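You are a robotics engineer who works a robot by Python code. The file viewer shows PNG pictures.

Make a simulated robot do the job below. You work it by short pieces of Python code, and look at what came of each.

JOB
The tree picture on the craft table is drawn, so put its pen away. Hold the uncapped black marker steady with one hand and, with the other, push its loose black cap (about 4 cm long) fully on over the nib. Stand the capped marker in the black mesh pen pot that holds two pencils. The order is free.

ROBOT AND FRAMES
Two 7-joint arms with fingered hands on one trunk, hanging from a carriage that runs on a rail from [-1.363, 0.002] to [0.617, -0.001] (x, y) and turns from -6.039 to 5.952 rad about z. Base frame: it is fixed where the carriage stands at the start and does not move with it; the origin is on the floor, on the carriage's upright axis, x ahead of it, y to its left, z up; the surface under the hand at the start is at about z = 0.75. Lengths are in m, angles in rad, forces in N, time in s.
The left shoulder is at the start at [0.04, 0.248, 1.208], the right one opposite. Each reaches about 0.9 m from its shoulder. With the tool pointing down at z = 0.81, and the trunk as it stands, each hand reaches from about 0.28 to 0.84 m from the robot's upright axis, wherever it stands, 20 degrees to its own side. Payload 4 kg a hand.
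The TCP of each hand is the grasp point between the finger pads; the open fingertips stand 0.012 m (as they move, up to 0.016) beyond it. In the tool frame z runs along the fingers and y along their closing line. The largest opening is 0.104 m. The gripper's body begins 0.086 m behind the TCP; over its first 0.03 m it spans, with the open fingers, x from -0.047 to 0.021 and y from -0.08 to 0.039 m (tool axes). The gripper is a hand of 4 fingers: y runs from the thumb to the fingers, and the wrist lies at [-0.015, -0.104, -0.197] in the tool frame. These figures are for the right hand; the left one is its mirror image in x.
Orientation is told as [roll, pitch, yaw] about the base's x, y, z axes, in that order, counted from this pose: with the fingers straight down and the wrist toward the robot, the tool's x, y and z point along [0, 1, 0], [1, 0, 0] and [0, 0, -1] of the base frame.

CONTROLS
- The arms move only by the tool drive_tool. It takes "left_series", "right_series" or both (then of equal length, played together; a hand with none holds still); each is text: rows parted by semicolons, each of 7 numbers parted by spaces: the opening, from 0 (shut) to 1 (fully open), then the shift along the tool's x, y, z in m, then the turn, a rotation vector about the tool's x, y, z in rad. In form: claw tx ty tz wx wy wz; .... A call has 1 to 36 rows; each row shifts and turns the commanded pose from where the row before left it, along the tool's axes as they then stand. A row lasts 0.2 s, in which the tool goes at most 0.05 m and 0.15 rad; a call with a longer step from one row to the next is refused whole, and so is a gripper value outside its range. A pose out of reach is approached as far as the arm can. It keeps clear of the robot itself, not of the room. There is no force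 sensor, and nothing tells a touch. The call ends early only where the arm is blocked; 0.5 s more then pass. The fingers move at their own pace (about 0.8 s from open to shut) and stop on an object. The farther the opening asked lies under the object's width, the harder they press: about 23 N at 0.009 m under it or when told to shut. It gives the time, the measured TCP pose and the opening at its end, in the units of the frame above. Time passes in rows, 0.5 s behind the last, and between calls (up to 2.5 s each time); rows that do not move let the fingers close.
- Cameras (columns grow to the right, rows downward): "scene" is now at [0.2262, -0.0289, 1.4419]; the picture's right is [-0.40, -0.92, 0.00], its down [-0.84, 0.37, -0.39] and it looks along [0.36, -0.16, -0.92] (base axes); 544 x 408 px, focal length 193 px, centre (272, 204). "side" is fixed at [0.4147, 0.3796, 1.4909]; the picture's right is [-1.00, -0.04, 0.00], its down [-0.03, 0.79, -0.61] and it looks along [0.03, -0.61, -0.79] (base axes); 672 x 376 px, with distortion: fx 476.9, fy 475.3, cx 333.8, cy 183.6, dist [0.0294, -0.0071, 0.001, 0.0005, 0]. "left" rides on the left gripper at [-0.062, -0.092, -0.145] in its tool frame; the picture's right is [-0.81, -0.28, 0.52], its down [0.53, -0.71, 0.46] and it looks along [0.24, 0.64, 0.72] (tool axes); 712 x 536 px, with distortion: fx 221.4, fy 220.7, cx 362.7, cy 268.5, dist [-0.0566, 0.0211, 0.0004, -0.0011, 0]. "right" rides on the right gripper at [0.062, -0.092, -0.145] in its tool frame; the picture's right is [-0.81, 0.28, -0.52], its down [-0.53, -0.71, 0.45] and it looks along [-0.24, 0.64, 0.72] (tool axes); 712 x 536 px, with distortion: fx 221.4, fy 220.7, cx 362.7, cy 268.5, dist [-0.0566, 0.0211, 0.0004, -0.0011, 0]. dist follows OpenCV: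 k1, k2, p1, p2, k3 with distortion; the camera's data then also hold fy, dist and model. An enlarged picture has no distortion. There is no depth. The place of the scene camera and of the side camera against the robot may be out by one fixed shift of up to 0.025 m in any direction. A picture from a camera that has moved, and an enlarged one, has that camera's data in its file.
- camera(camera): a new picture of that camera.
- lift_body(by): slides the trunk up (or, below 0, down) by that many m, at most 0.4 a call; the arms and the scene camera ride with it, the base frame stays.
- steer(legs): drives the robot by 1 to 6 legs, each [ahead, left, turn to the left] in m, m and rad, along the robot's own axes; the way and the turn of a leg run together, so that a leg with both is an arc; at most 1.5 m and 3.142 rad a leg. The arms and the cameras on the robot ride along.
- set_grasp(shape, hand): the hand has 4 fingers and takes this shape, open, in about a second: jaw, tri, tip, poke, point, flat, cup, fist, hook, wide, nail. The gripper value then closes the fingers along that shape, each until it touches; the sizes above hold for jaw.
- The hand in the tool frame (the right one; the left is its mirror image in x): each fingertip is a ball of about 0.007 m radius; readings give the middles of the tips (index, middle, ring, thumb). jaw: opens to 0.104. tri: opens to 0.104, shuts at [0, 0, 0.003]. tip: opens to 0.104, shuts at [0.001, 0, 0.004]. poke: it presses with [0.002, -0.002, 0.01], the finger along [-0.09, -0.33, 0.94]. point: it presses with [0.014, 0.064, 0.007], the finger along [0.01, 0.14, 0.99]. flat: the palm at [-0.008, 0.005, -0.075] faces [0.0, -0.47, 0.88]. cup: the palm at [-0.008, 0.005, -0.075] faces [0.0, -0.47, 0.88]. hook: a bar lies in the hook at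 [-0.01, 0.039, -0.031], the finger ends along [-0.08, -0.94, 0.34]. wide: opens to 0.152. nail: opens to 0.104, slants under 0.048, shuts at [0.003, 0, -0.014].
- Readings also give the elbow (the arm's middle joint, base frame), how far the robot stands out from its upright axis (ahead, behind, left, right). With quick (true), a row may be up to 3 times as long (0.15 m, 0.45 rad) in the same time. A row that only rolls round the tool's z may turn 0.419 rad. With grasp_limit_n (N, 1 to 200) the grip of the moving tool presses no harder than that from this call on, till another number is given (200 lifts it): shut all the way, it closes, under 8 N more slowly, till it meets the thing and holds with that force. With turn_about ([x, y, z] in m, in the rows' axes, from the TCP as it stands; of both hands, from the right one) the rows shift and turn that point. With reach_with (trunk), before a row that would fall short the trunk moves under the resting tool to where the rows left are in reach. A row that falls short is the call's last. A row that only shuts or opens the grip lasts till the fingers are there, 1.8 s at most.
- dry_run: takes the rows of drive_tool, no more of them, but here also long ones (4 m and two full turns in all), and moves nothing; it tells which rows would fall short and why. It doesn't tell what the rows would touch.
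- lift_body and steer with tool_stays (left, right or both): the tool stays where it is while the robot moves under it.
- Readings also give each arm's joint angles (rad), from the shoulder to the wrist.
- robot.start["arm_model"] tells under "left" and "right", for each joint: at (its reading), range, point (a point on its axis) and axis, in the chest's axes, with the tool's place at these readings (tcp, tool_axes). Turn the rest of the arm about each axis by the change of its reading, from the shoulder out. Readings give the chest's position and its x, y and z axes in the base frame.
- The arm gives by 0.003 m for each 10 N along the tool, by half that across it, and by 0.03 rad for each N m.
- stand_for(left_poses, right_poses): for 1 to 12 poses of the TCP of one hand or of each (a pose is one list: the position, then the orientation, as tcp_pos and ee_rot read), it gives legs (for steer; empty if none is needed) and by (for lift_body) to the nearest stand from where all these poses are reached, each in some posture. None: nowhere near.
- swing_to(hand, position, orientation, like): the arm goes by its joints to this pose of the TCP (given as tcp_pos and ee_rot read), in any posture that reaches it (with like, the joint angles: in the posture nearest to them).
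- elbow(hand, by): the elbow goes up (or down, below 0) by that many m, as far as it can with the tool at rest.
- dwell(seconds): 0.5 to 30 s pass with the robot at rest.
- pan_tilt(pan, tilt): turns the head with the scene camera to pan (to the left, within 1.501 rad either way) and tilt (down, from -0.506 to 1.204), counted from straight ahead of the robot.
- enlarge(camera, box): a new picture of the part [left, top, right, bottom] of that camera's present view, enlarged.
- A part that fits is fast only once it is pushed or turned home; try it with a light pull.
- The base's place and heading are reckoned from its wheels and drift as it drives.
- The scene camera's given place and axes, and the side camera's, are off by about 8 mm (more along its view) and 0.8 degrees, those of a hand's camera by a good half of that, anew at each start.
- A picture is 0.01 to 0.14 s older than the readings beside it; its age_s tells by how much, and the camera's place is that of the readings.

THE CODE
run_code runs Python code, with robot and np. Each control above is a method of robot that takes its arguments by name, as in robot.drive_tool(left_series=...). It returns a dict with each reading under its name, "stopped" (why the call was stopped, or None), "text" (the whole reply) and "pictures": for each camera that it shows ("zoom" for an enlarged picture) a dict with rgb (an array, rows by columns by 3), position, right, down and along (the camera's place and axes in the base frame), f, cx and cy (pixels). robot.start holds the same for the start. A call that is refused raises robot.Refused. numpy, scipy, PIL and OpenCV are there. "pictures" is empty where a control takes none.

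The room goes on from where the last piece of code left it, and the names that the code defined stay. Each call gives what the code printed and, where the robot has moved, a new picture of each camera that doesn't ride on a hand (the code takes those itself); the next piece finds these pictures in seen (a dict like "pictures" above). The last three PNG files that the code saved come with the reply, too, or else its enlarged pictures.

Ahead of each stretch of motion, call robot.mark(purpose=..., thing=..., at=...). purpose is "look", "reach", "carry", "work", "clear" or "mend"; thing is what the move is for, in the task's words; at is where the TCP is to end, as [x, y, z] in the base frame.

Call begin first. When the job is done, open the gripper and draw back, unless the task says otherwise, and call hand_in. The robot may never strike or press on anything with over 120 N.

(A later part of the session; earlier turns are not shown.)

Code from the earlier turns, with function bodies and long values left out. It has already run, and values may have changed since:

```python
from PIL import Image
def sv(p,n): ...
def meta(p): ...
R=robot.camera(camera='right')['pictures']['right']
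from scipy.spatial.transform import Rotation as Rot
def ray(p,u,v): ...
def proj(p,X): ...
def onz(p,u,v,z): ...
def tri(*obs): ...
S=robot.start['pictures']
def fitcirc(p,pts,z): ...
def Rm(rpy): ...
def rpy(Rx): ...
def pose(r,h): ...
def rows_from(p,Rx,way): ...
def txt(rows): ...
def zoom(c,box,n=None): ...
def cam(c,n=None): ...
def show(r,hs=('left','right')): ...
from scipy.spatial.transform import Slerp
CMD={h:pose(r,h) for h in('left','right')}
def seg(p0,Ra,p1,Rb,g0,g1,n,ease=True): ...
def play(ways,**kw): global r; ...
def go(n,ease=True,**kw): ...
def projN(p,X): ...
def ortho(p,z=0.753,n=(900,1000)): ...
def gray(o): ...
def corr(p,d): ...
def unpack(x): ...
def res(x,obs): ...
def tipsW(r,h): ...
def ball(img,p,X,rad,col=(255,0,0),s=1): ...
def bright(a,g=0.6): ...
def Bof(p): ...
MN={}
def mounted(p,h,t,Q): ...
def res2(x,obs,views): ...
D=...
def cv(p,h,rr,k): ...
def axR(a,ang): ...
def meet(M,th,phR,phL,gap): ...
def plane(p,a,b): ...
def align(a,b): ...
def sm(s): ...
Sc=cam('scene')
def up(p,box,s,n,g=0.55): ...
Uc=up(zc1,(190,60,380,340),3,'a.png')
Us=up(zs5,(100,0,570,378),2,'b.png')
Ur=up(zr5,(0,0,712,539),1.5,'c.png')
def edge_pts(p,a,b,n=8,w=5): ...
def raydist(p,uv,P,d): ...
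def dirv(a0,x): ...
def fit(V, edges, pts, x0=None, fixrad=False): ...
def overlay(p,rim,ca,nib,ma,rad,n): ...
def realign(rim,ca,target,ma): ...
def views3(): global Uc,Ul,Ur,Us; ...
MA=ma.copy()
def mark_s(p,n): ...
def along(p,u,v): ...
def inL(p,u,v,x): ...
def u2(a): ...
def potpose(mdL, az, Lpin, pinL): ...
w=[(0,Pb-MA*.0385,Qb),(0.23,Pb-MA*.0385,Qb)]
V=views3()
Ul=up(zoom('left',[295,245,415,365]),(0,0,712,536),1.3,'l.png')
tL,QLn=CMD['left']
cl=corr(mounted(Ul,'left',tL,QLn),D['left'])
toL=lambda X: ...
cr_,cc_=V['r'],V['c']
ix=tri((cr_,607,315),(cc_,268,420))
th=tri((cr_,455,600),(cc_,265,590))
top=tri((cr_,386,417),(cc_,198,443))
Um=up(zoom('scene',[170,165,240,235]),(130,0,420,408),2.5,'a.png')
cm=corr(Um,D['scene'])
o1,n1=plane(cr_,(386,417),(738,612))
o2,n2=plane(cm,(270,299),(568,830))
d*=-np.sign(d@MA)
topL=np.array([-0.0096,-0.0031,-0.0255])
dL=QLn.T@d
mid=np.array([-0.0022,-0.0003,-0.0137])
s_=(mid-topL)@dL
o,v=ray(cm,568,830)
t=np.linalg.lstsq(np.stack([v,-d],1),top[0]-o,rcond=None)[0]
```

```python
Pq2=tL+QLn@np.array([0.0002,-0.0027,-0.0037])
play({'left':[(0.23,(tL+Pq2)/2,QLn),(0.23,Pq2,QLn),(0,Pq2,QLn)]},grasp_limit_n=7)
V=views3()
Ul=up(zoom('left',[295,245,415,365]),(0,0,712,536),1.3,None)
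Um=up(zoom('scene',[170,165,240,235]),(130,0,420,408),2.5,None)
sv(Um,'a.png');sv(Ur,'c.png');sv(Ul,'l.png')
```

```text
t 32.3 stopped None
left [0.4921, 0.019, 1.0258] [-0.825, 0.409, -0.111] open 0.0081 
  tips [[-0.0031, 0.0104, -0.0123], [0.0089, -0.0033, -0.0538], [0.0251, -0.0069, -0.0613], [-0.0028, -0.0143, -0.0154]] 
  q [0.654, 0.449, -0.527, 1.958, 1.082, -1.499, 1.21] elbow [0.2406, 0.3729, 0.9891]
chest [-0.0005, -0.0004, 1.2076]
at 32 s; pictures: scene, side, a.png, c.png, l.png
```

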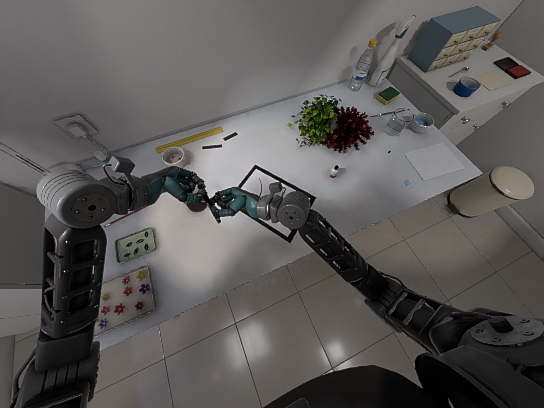

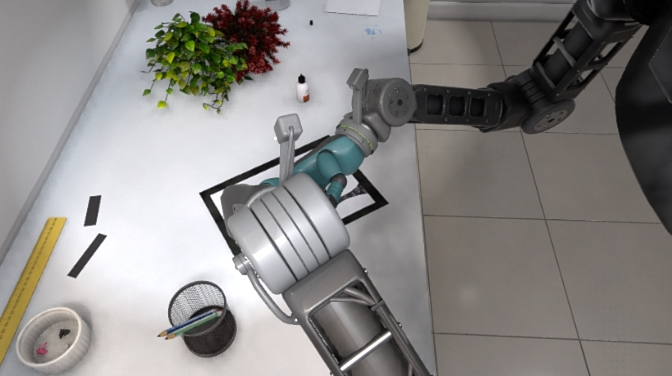

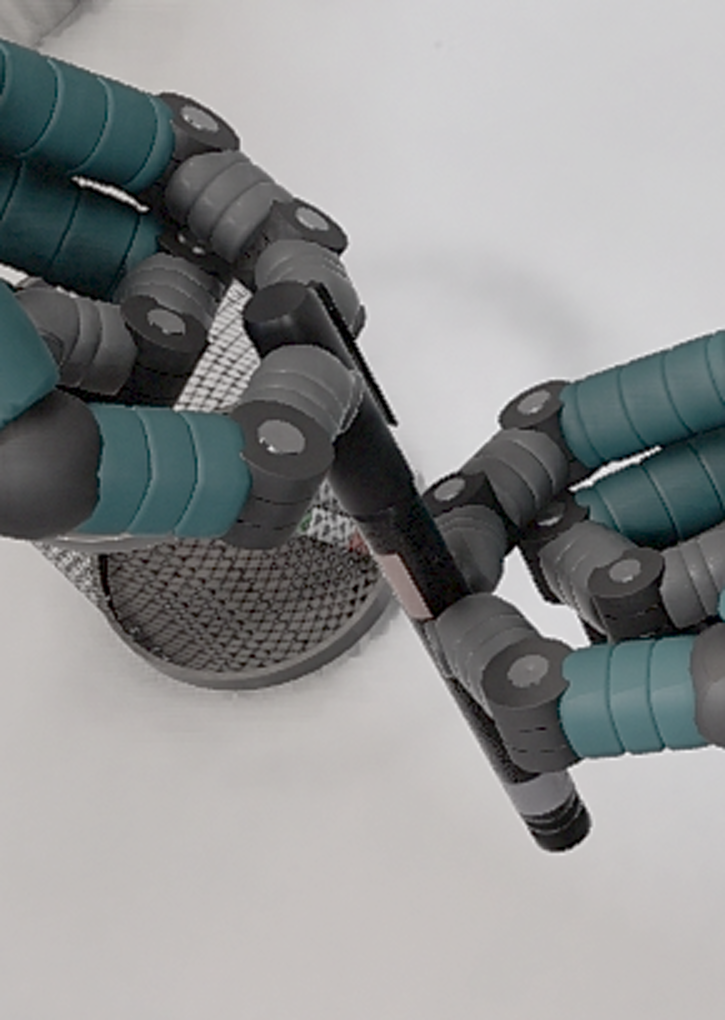

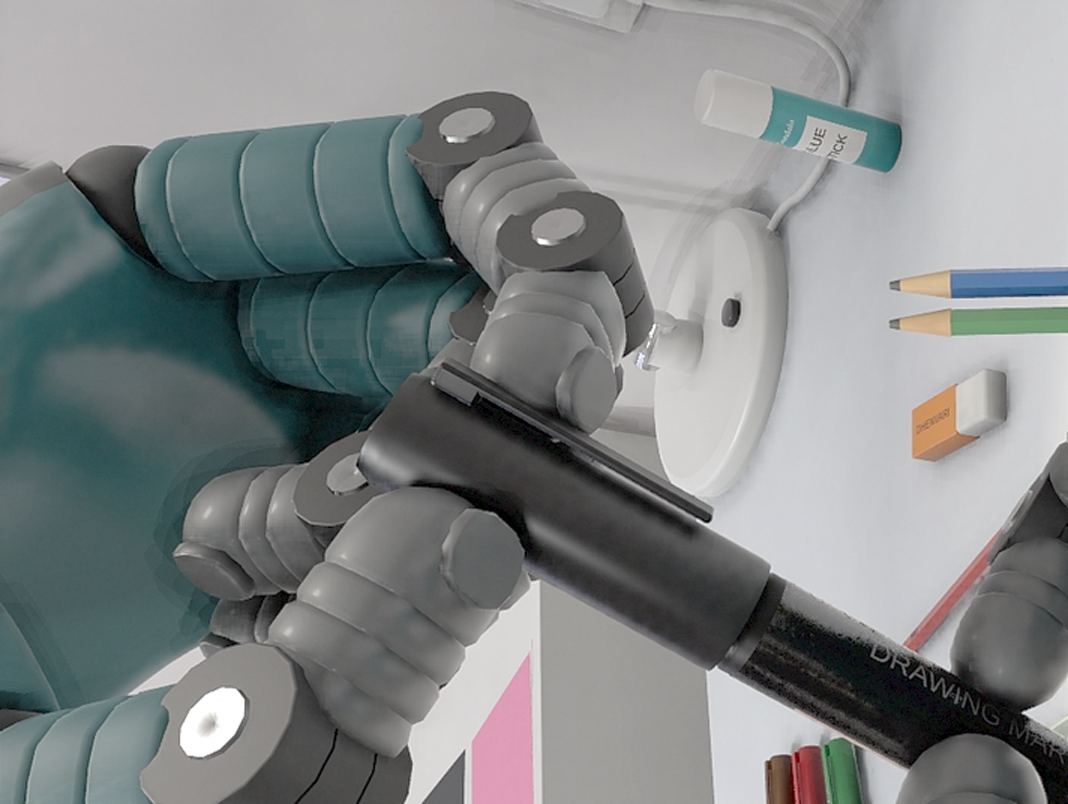

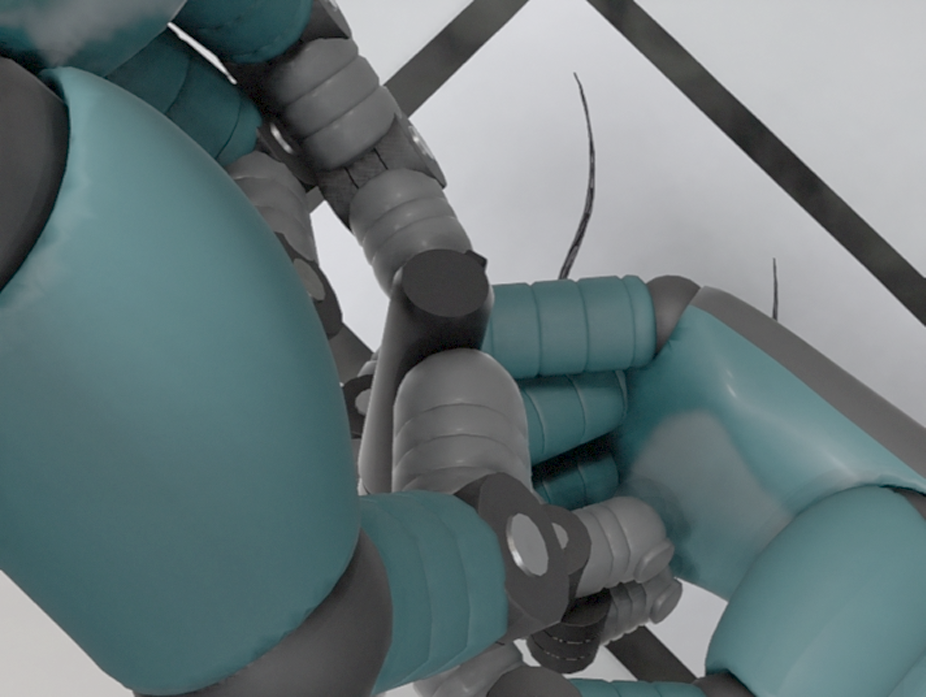

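```python
tL,QLn=CMD['left'];cr_=V['r'];cm=corr(Um,D['scene']);cl=corr(mounted(Ul,'left',tL,QLn),D['left'])
top=tri((cr_,386,420),(cm,279,303),(cl,443,283));print(top,QLn.T@(top[0]-tL))
o1,n1=plane(cr_,(386,420),(741,616));o2,n2=plane(cm,(279,303),(561,831))
d=np.cross(n1,n2);d/=np.linalg.norm(d);d*=-np.sign(d@MA);dL=QLn.T@d;topL=QLn.T@(top[0]-tL);print(dL)
LEN=0.1295
Pp,Qp=potpose(dL,-40,LEN,topL);print(Pp,rpy(Qp))
Ph=Pp+[0,0,0.112]
tR,QRn=CMD['right']
Pr2=np.array([0.44,-0.16,0.99]);Qr2=Rm([0.95,0.2,0.0])
print('pot in right cam',proj(mounted(R,'right',Pr2,Qr2),[0.627,0.099,0.82]))
wr=[(0.3,tR,QRn)];wl=[(0,tL,QLn)]
n=14
slr=Slerp([0,1],Rot.from_matrix([QRn,Qr2]));sll=Slerp([0,1],Rot.from_matrix([QLn,Qp]))
for i in range(1,n+1):
    b=sm(i/10);P1=tR-0.09*QRn[:,2]
    wr.append((0.3,(1-b)**2*tR+2*b*(1-b)*P1+b*b*Pr2,slr(sm((i-2)/8)).as_matrix()))
    b=sm((i-2)/12);P1=np.array([Ph[0]-0.02,Ph[1]-0.01,1.03])
    wl.append((0,(1-b)**2*tL+2*b*(1-b)*P1+b*b*Ph,sll(sm((i-2)/11)).as_matrix()))
for (g,p,Q),(g2,p2,Q2) in zip(wl,wr):
    tail=p+Q@(topL+LEN*dL);print('tail',tail,'in R',Q2.T@(tail-p2),'camL',p+Q@MN['left'][0],'camR',p2+Q2@MN['right'][0])
print(robot.dry_run(left_series=txt(rows_from(*CMD['left'],wl+[(0,Pp,Qp)])),right_series=txt(rows_from(*CMD['right'],wr+wr[-1:])))['text'])
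print(np.linalg.norm(np.array(rows_from(*CMD['left'],wl))[:,4:],axis=1).max(),np.linalg.norm(np.array(rows_from(*CMD['right'],wr))[:,4:],axis=1).max())
```

```text
(array([0.5011, 0.0265, 1.0466]), array([0.0004, 0.0008, 0.0007])) [-0.0096 -0.0007 -0.0213]
[ 0.6994 -0.0302  0.7141]
[0.6059 0.081  0.8603] [-0.6975 -0.2061  0.8391]
pot in right cam [309.3444 261.5405]
tail [0.4457 0.0266 0.9295] in R [-0.057   0.0011 -0.0104] camL [0.4723 0.0847 1.1955] camR [ 0.4158 -0.112   1.0739]
tail [0.4457 0.0266 0.9295] in R [-0.057   0.0013  0.0012] camL [0.4723 0.0847 1.1955] camR [ 0.4155 -0.1236  1.0736]
tail [0.4457 0.0266 0.9295] in R [-0.057   0.0019  0.0173] camL [0.4723 0.0847 1.1955] camR [ 0.4147 -0.1397  1.0734]
tail [0.4578 0.0315 0.9285] in R [-0.0505  0.013   0.045 ] camL [0.4732 0.0854 1.1962] camR [ 0.4136 -0.1555  1.0797]
tail [0.4735 0.038  0.9266] in R [-0.039   0.028   0.0774] camL [0.4739 0.0852 1.1961] camR [ 0.4115 -0.1716  1.0888]
tail [0.4915 0.0456 0.9239] in R [-0.0221  0.0463  0.1116] camL [0.4746 0.0834 1.1943] camR [ 0.4079 -0.1873  1.0993]
tail [0.5107 0.0541 0.92  ] in R [-0.0002  0.0672  0.145 ] camL [0.4752 0.0795 1.1901] camR [ 0.4027 -0.2019  1.1102]
tail [0.5298 0.0629 0.9151] in R [0.0249 0.0898 0.1755] camL [0.4761 0.0734 1.1831] camR [ 0.3962 -0.2149  1.1204]
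tail [0.5479 0.0717 0.9092] in R [0.0506 0.1128 0.2016] camL [0.4773 0.0653 1.1734] camR [ 0.389  -0.226   1.1291]
tail [0.564  0.0801 0.9023] in R [0.0736 0.1348 0.223 ] camL [0.479  0.0558 1.1612] camR [ 0.3821 -0.2351  1.1359]
tail [0.5778 0.0878 0.8949] in R [0.0906 0.154  0.2399] camL [0.4813 0.0456 1.1473] camR [ 0.3766 -0.2419  1.1404]
tail [0.5889 0.0944 0.8872] in R [0.0901 0.1664 0.2484] camL [0.4839 0.0357 1.1328] camR [ 0.3766 -0.2419  1.1404]
tail [0.5973 0.0998 0.8796] in R [0.0885 0.1761 0.2561] camL [0.4865 0.027  1.1189] camR [ 0.3766 -0.2419  1.1404]
tail [0.603  0.1037 0.8728] in R [0.0863 0.183  0.2625] camL [0.4889 0.0203 1.107 ] camR [ 0.3766 -0.2419  1.1404]
tail [0.6053 0.1048 0.867 ] in R [0.0827 0.1864 0.2664] camL [0.4911 0.0215 1.1012] camR [ 0.3766 -0.2419  1.1404]
every row is in reach
left fingertips at the last pose, as now bent (base frame): [[0.606, 0.09, 0.874], [0.567, 0.1, 0.893], [0.553, 0.11, 0.888], [0.589, 0.074, 0.87]]
right fingertips at the last pose, as now bent (base frame): [[0.449, -0.169, 0.999], [0.442, -0.213, 1.016], [0.44, -0.228, 1.007], [0.429, -0.171, 1.002]]
0.12620277204373176 0.10971213181936698
at 32 s; pictures: scene, side
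```

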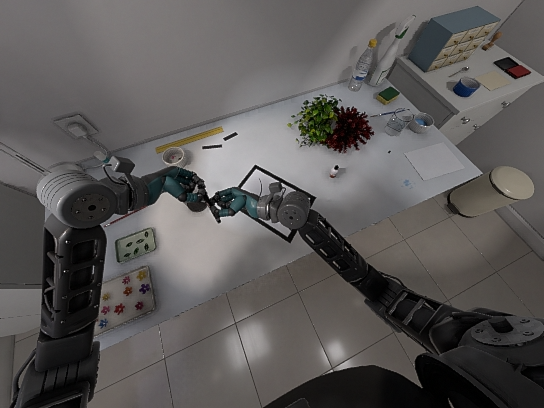

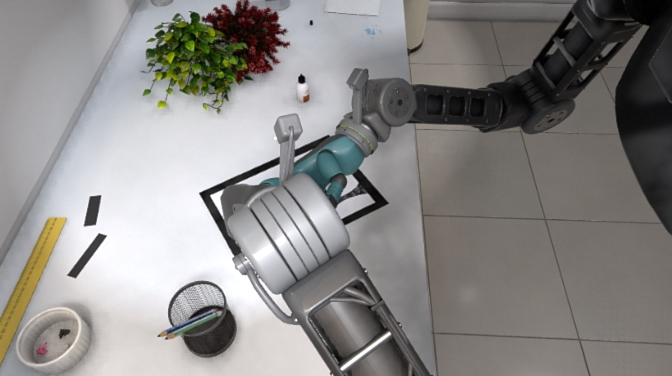

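```python
robot.mark(purpose='clear',thing='black marker',at=[float(v) for v in Pr2])
play({'right':wr[:1]})
robot.mark(purpose='carry',thing='capped black marker to the mesh pen pot',at=[float(v) for v in Pp])
play({'left':wl[1:],'right':wr[1:]})
def potviews(zc=0.88):
    global Wr,Wc,Ws,Wl
    X=np.array([0.615,0.095,zc])
    u=proj(corr(mounted(R,'right',*CMD['right']),D['right']),X);Wr=up(zoom('right',[u[0]-55,u[1]-55,u[0]+55,u[1]+55]),(60,0,660,536),1.6,'a.png')
    u=proj(corr(Sc,D['scene']),X);Wc=up(zoom('scene',[u[0]-45,u[1]-34,u[0]+45,u[1]+34]),(70,0,470,408),2,'b.png')
    u=proj(corr(S['side'],D['side']),X);Ws=up(zoom('side',[u[0]-75,u[1]-55,u[0]+75,min(376,u[1]+70)]),(100,0,572,376),2,'c.png')
    Wl=up(zoom('left',[280,245,430,395]),(0,0,712,536),1.3,None)
    return corr(mounted(Wr,'right',*CMD['right']),D['right']),corr(Wc,D['scene']),corr(Ws,D['side']),corr(mounted(Wl,'left',*CMD['left']),D['left'])
cr_,cc_,cs_,cl=potviews()
```

```text
t 33.5 stopped None
right [0.4705, 0.0352, 0.9792] [1.605, 0.483, 0.002] open 0.0318 
  tips [[0.0018, 0.0232, -0.0143], [-0.0091, -0.0045, -0.0489], [-0.0254, -0.0068, -0.0569], [0.0024, -0.0235, -0.0144]] 
  q [0.009, 0.223, -0.377, 2.089, 0.892, -0.838, 1.372] elbow [0.0699, -0.3112, 0.8873]
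chest [-0.0005, -0.0004, 1.2076]
t 36.8 stopped None
left [0.6048, 0.081, 0.9719] [-0.693, -0.21, 0.838] open 0.0081 
  tips [[-0.0044, 0.0098, -0.0146], [0.0085, -0.0032, -0.0545], [0.0251, -0.0056, -0.06], [-0.0019, -0.0137, -0.015]] 
  q [0.613, 0.396, -0.869, 1.953, -0.223, -1.531, 1.862] elbow [0.2329, 0.3509, 0.9668]
right [0.4402, -0.1602, 0.9885] [0.952, 0.202, 0.002] open 0.032 
  tips [[0.0018, 0.0232, -0.0143], [-0.0091, -0.0044, -0.0472], [-0.0254, -0.0073, -0.0553], [0.0024, -0.0235, -0.0144]] 
  q [-0.017, 0.794, -0.026, 2.265, 1.246, -1.105, 0.965] elbow [0.0661, -0.4799, 0.9805]
chest [-0.0005, -0.0004, 1.2081]
at 37 s; pictures: scene, side, a.png, b.png, c.png
```

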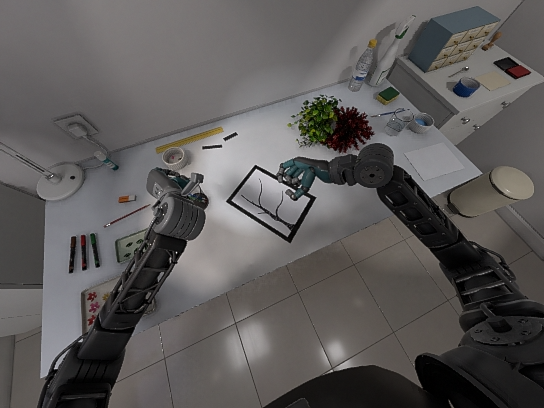

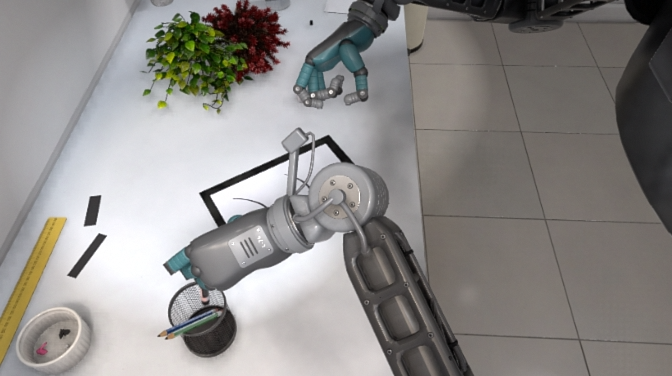

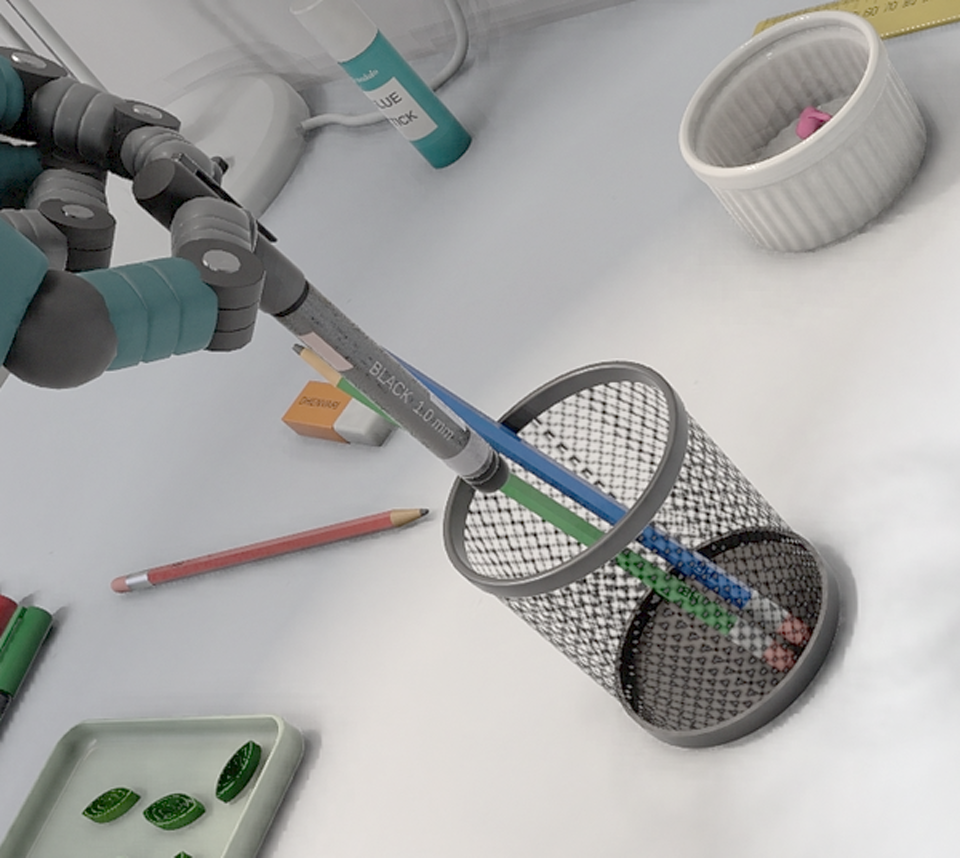

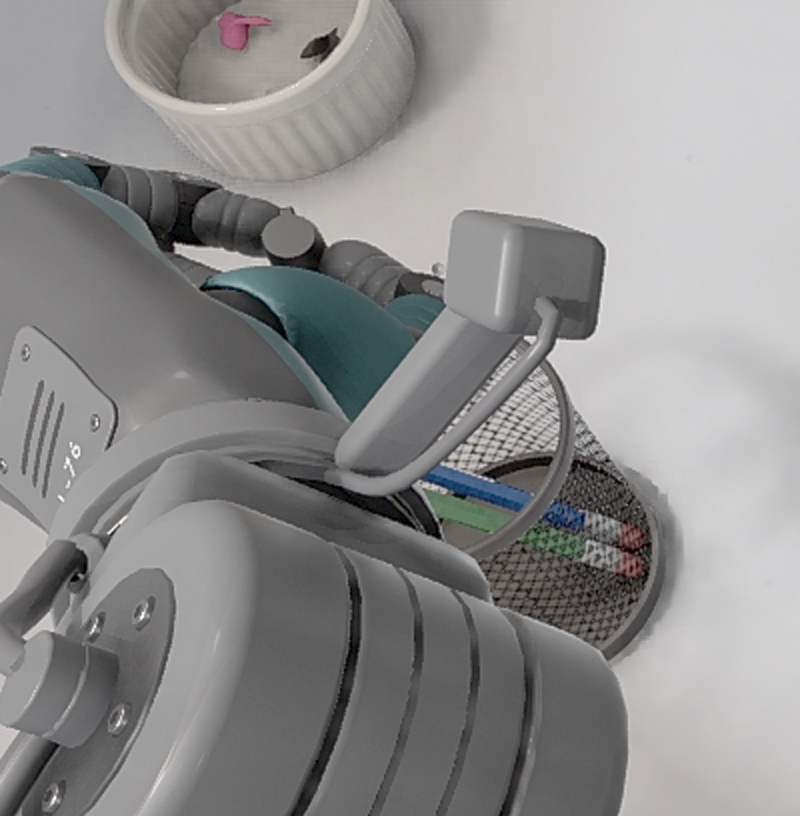

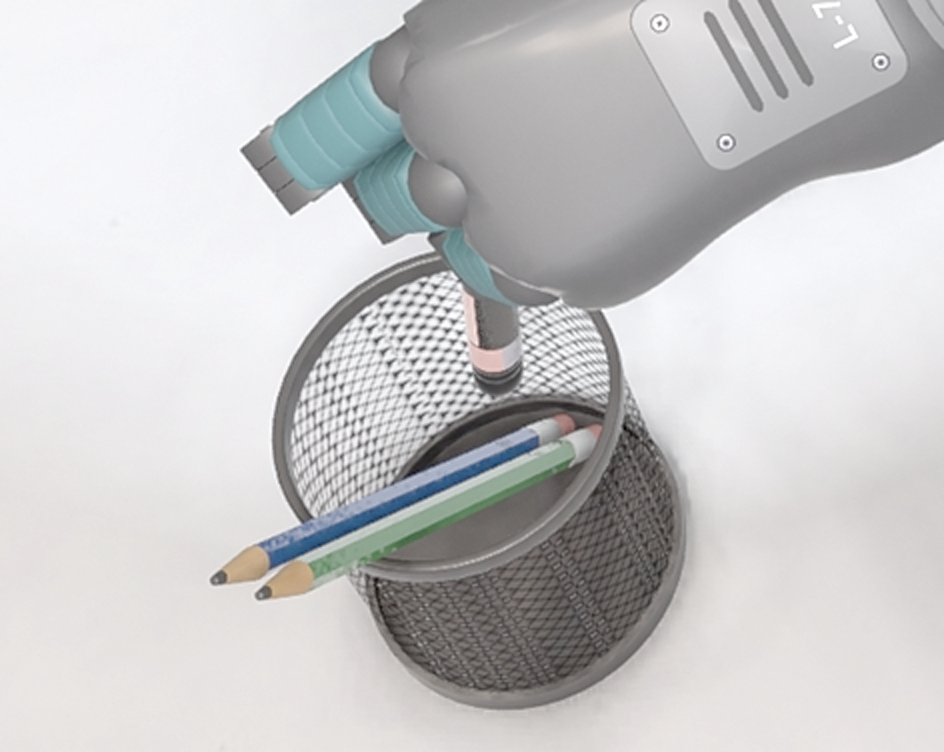

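```python
tL,QLn=CMD['left']
tail=tri((cr_,491,476),(cs_,498,374));top=tri((cr_,153,178),(cc_,288,237));print('tail',tail,'top',top,np.linalg.norm(tail[0]-top[0]))
print('expected',tL+QLn@topL,tL+QLn@(topL+LEN*dL))
print('green tip',tri((cr_,293,347),(cs_,258,596)),'green bot',tri((cr_,783,660),(cs_,597,433)))
rimR=[(444,520),(465,574),(520,596),(590,570),(660,507),(688,435),(665,376),(620,360),(560,377)]
rimS=[(273,430),(300,335),(370,275),(430,254),(607,325),(624,400),(590,500),(510,565),(430,582),(310,530)]
for z in(0.84,0.845,0.85): print(z,fitcirc(cr_,rimR,z),fitcirc(cs_,rimS,z))
sv(Wl,'l.png')
```

```text
tail (array([0.6103, 0.0997, 0.8674]), array([0.0003, 0.0003])) top (array([0.5942, 0.0817, 0.9937]), array([0.0003, 0.0003])) 0.12852316728213373
expected [0.5976 0.0813 0.9941] [0.6053 0.1048 0.867 ]
green tip (array([0.6406, 0.1645, 0.8988]), array([0.0005, 0.0005])) green bot (array([0.6135, 0.0687, 0.7597]), array([0.0001, 0.0001]))
0.84 (array([0.6315, 0.1038, 0.0435]), np.float64(0.002059433440948652)) (array([0.6289, 0.0969, 0.0423]), np.float64(0.0018106029226229586))
0.845 (array([0.6272, 0.098 , 0.0427]), np.float64(0.002024947054634789)) (array([0.6273, 0.099 , 0.042 ]), np.float64(0.0017968180230953923))
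0.85 (array([0.6229, 0.0922, 0.042 ]), np.float64(0.001990460668133534)) (array([0.6257, 0.1011, 0.0417]), np.float64(0.0017830331237818561))
at 37 s; pictures: l.png
```

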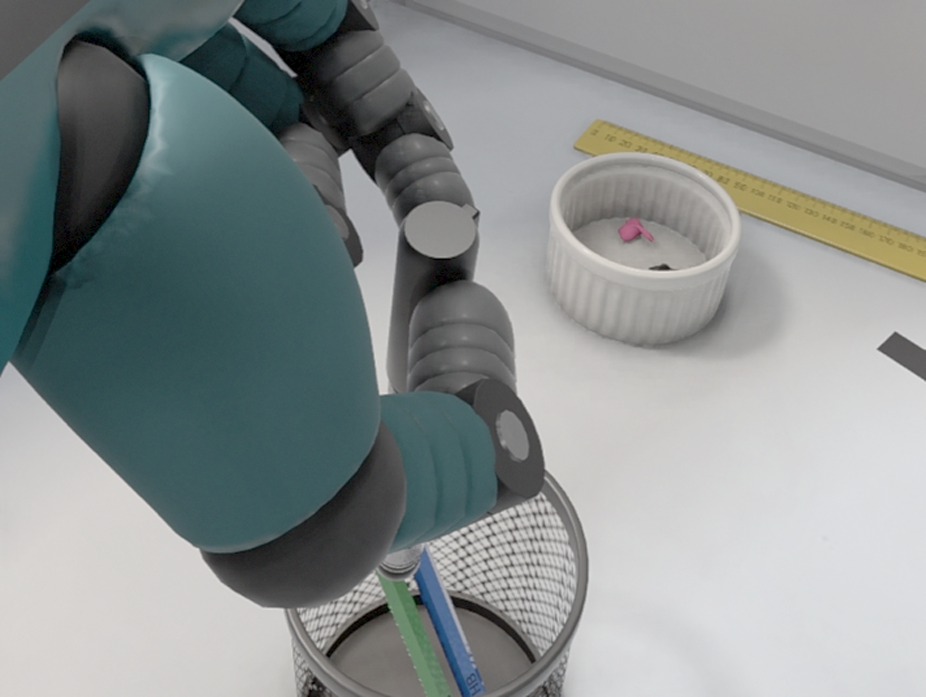

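```python
t0=tail[0].copy();P0=CMD['left'][0].copy();Q0=CMD['left'][1]
path=[(0.6080,0.1030,.006),(0.6060,0.1055,.019),(0.6055,0.1060,.036),(0.6057,0.1060,.054),(0.6062,0.1060,.071),(0.6070,0.1058,.086),(0.6077,0.1056,.097),(0.608,0.1055,.105),(0.608,0.1055,.109)]
w=[(0,P0+np.array([x-t0[0],y-t0[1],-dz]),Q0) for x,y,dz in path]
robot.mark(purpose='carry',thing='capped black marker into the mesh pen pot',at=[float(v) for v in w[-1][1]])
play({'left':w})
cr_,cc_,cs_,cl=potviews(0.82)
sv(Wl,'b.png')
```

```text
t 39.2 stopped None
left [0.6045, 0.0869, 0.8659] [-0.695, -0.209, 0.842] open 0.0075 
  tips [[-0.0027, 0.0101, -0.0126], [0.0085, -0.0032, -0.0545], [0.0251, -0.0056, -0.06], [-0.0029, -0.0134, -0.0159]] 
  q [0.478, 0.417, -0.929, 1.805, -0.363, -1.323, 2.012] elbow [0.1958, 0.3613, 0.9433]
chest [-0.0002, -0.0004, 1.2079]
at 39 s; pictures: scene, side, a.png, c.png, b.png
```

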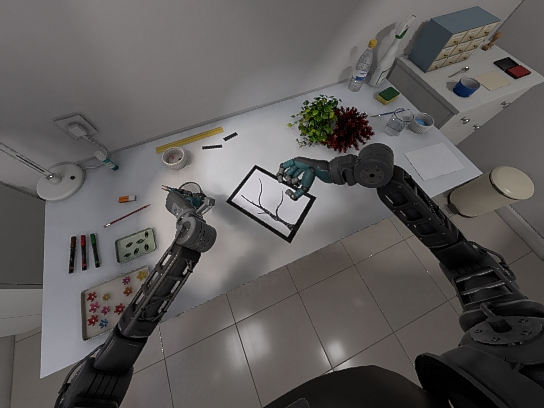

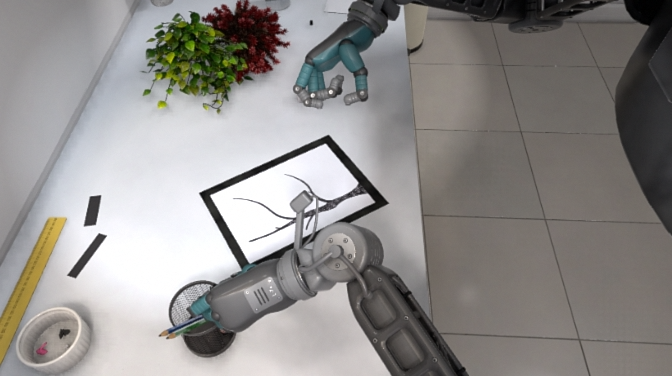

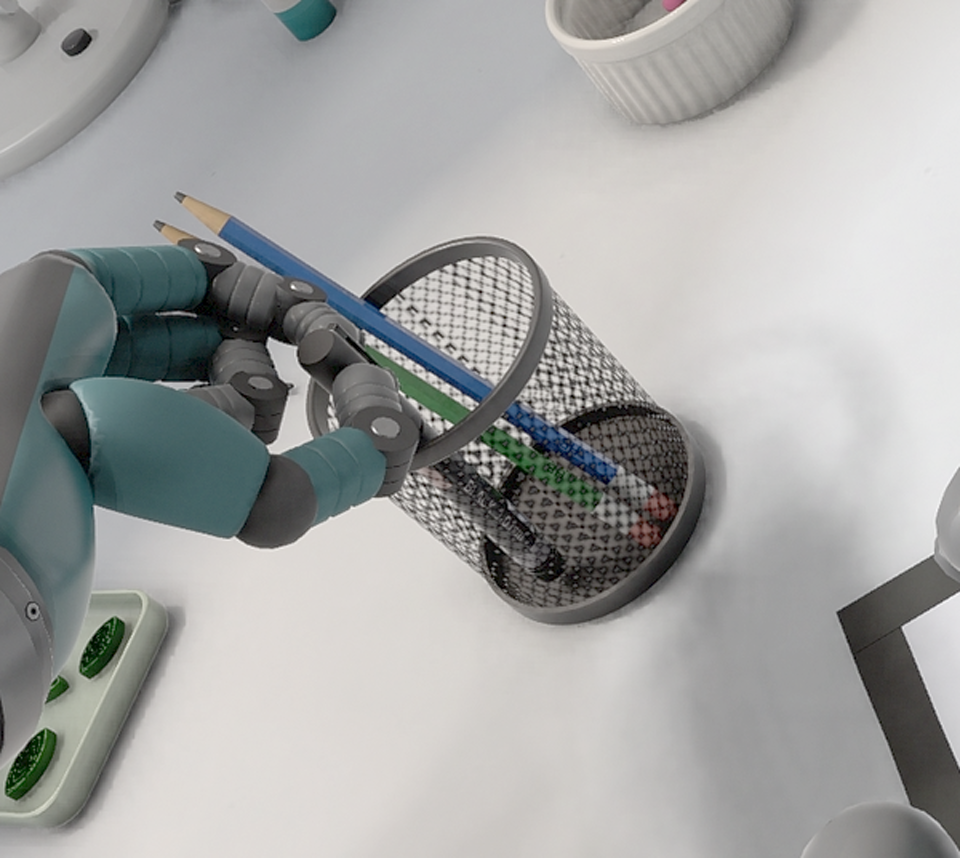

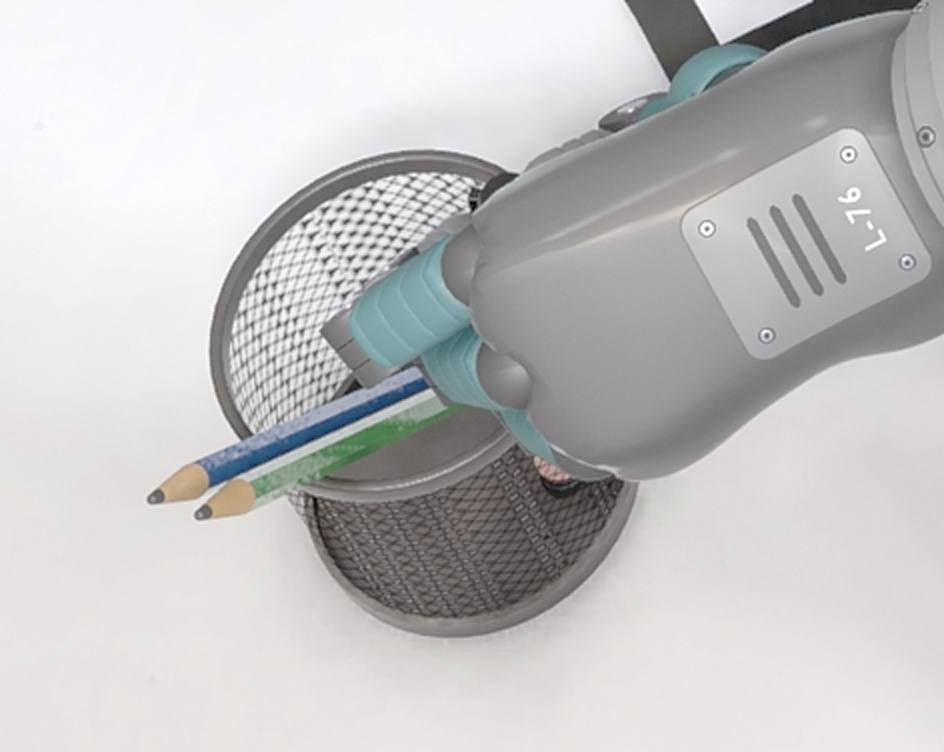

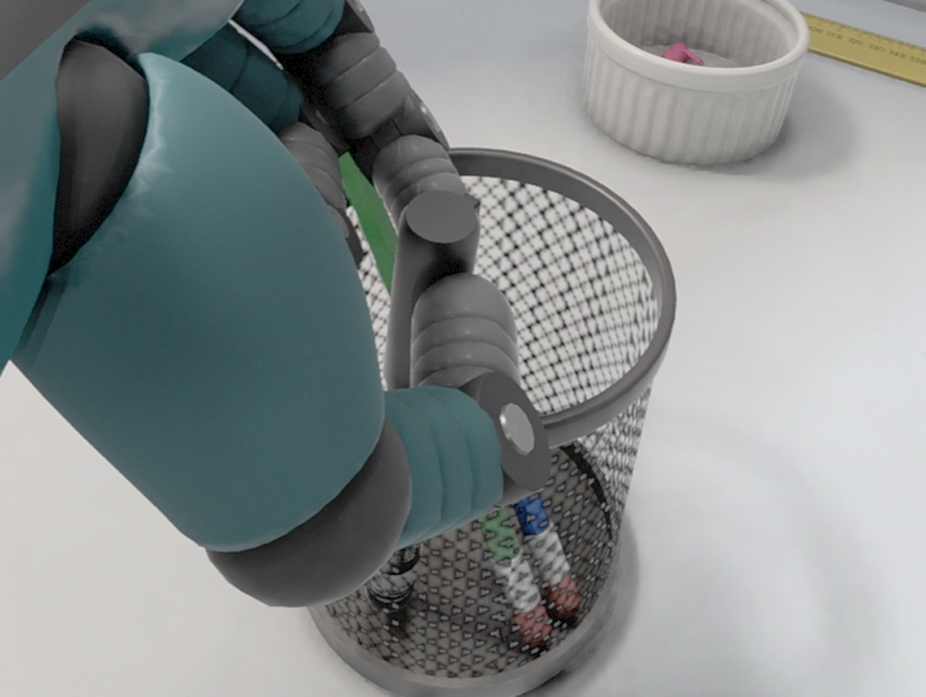

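```python
tl=tri((cr_,549,565),(cs_,560,482),(cl,391,592));print(tl, tri((cr_,317,346),(cl,440,216)))
if tl[0][2]<0.764:
    P0,Q0=CMD['left'];Pe=np.array([0.47,0.19,1.0]);Qe=Rm([-0.55,-0.1,0.45])
    robot.mark(purpose='clear',thing='capped black marker in the pen pot',at=[float(v) for v in Pe])
    play({'left':[(0.24,P0,Q0)]})
    w=[];sl=Slerp([0,1],Rot.from_matrix([Q0,Qe]));P1=P0+np.array([-0.025,0.0,0.11])
    for i in range(1,10):
        b=sm(i/9)**1.3;w.append((0.24 if i<4 else 0.24+0.76*min(1,(i-3)/5),(1-b)**2*P0+2*b*(1-b)*P1+b*b*Pe,sl(sm((i-2)/7)).as_matrix()))
    print(np.array([x[1] for x in w]))
    play({'left':w})
    cr_,cc_,cs_,cl=potviews(0.82)
```

```text
(array([0.6025, 0.1029, 0.7597]), array([0.0013, 0.0011, 0.0021])) (array([0.5942, 0.0885, 0.8877]), array([0.0005, 0.0005]))
t 40.5 stopped None
left [0.6033, 0.0859, 0.8631] [-0.691, -0.209, 0.839] open 0.0251 
  tips [[-0.0018, 0.0208, -0.0133], [0.0081, -0.0041, -0.0474], [0.0255, -0.0073, -0.055], [-0.0038, -0.0216, -0.0153]] 
  q [0.476, 0.415, -0.93, 1.803, -0.363, -1.321, 2.012] elbow [0.1958, 0.3613, 0.9433]
chest [-0.0005, -0.0004, 1.2079]
[[0.6019 0.0869 0.8705]
 [0.5976 0.0879 0.8851]
 [0.5898 0.0911 0.905 ]
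 [0.5775 0.0983 0.9276]
 [0.5603 0.1106 0.9498]
 [0.5384 0.1282 0.9692]
 [0.5138 0.1495 0.9842]
 [0.4896 0.1716 0.9943]
 [0.47   0.19   1.    ]]
t 42.8 stopped None
left [0.4711, 0.19, 1.0] [-0.545, -0.103, 0.449] open 0.0996 
  tips [[-0.0014, 0.0576, 0.0017], [0.0081, -0.0041, -0.0474], [0.0255, -0.0073, -0.055], [-0.0011, -0.0594, 0.0018]] 
  q [0.349, 1.072, -0.513, 2.485, 0.456, -1.319, 1.663] elbow [0.1246, 0.5249, 1.0542]
chest [-0.0003, -0.0006, 1.2071]
at 43 s; pictures: scene, side, a.png, b.png, c.png
```

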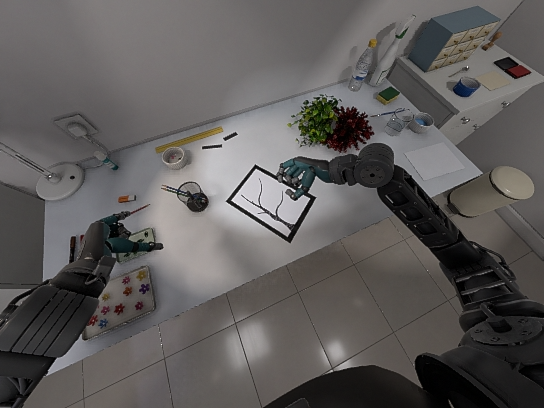

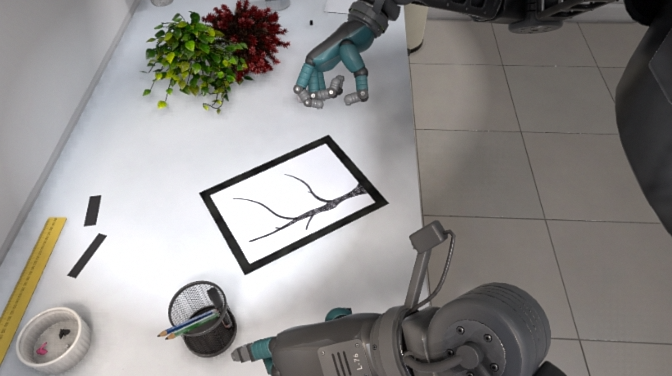

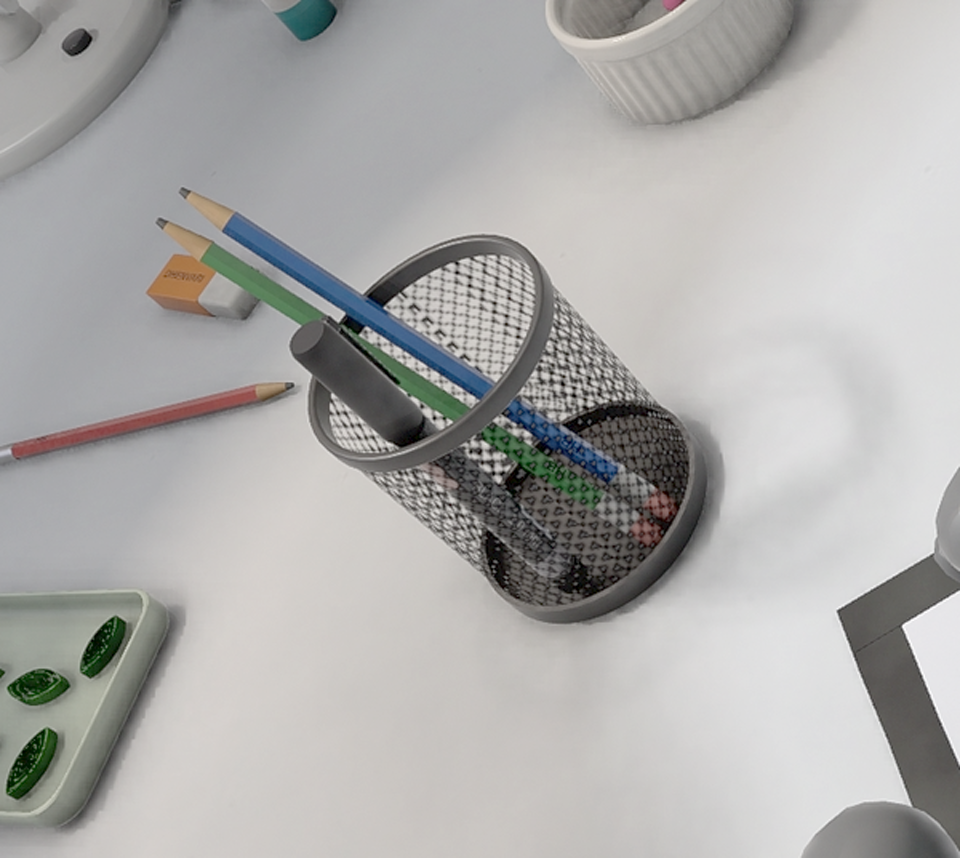

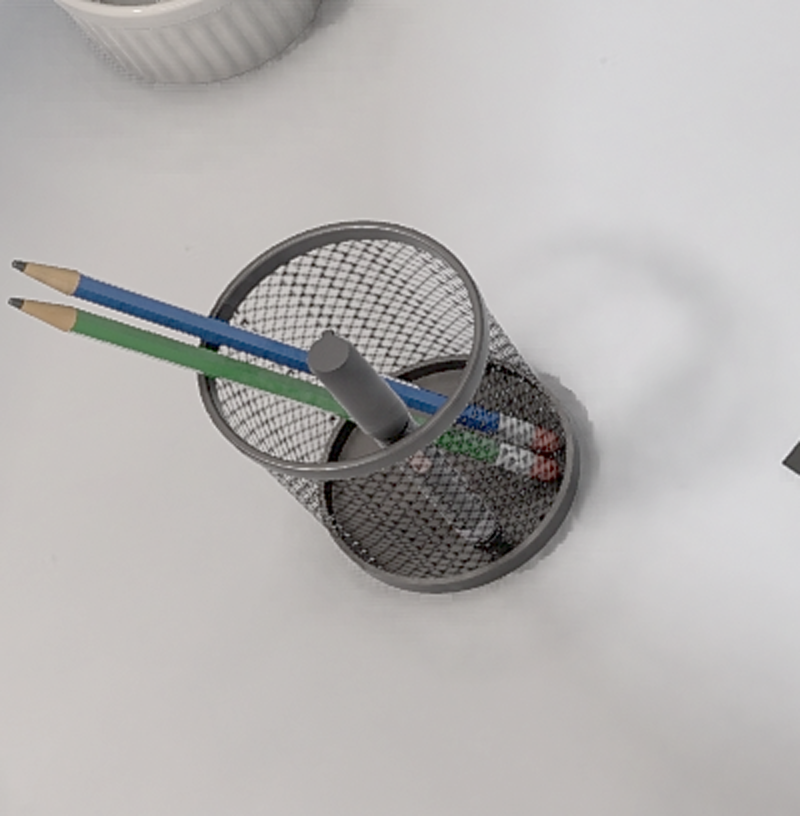

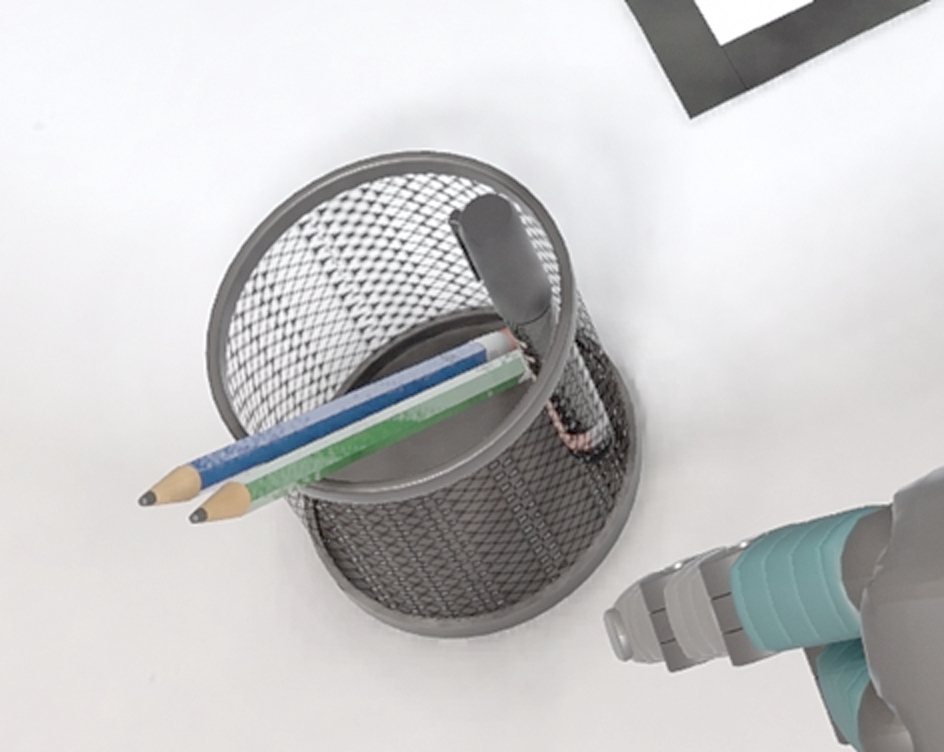

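```python
tp=tri((cr_,308,340),(cc_,328,353),(cs_,487,213));tl=tri((cr_,574,577),(cc_,498,545),(cs_,594,452));v=tp[0]-tl[0]
print(tp,tl,'len',np.linalg.norm(v),'lean',np.degrees(np.arccos(v[2]/np.linalg.norm(v))))
robot.mark(purpose='clear',thing='hands',at=[float(x) for x in CMD['right'][0]])
play({'right':[(1.0,*CMD['right'])]})
cr_,cc_,cs_,cl=potviews(0.82)
u=proj(corr(mounted(R,'left',*CMD['left']),D['left']),tp[0]-0.04*v/np.linalg.norm(v));print(u)
up(zoom('left',[u[0]-60,u[1]-60,u[0]+60,u[1]+60]),(60,0,660,536),1.6,'a.png')
```

```text
(array([0.5974, 0.0927, 0.889 ]), array([0.0011, 0.0009, 0.0007])) (array([0.5973, 0.0933, 0.757 ]), array([0.0025, 0.0026, 0.0009])) len 0.13203415996040135 lean 0.2739428641012195
t 48.0 stopped None
right [0.44, -0.16, 0.9884] [0.953, 0.203, 0.002] open 0.0978 
  tips [[0.0004, 0.0581, 0.002], [-0.0091, -0.0044, -0.0472], [-0.0254, -0.0073, -0.0553], [0.0, -0.0596, 0.0021]] 
  q [-0.016, 0.794, -0.026, 2.267, 1.246, -1.107, 0.969] elbow [0.0669, -0.4785, 0.979]
chest [-0.0005, -0.0004, 1.2071]
[436.1162 308.9452]
at 50 s; pictures: scene, side, b.png, c.png, a.png
```

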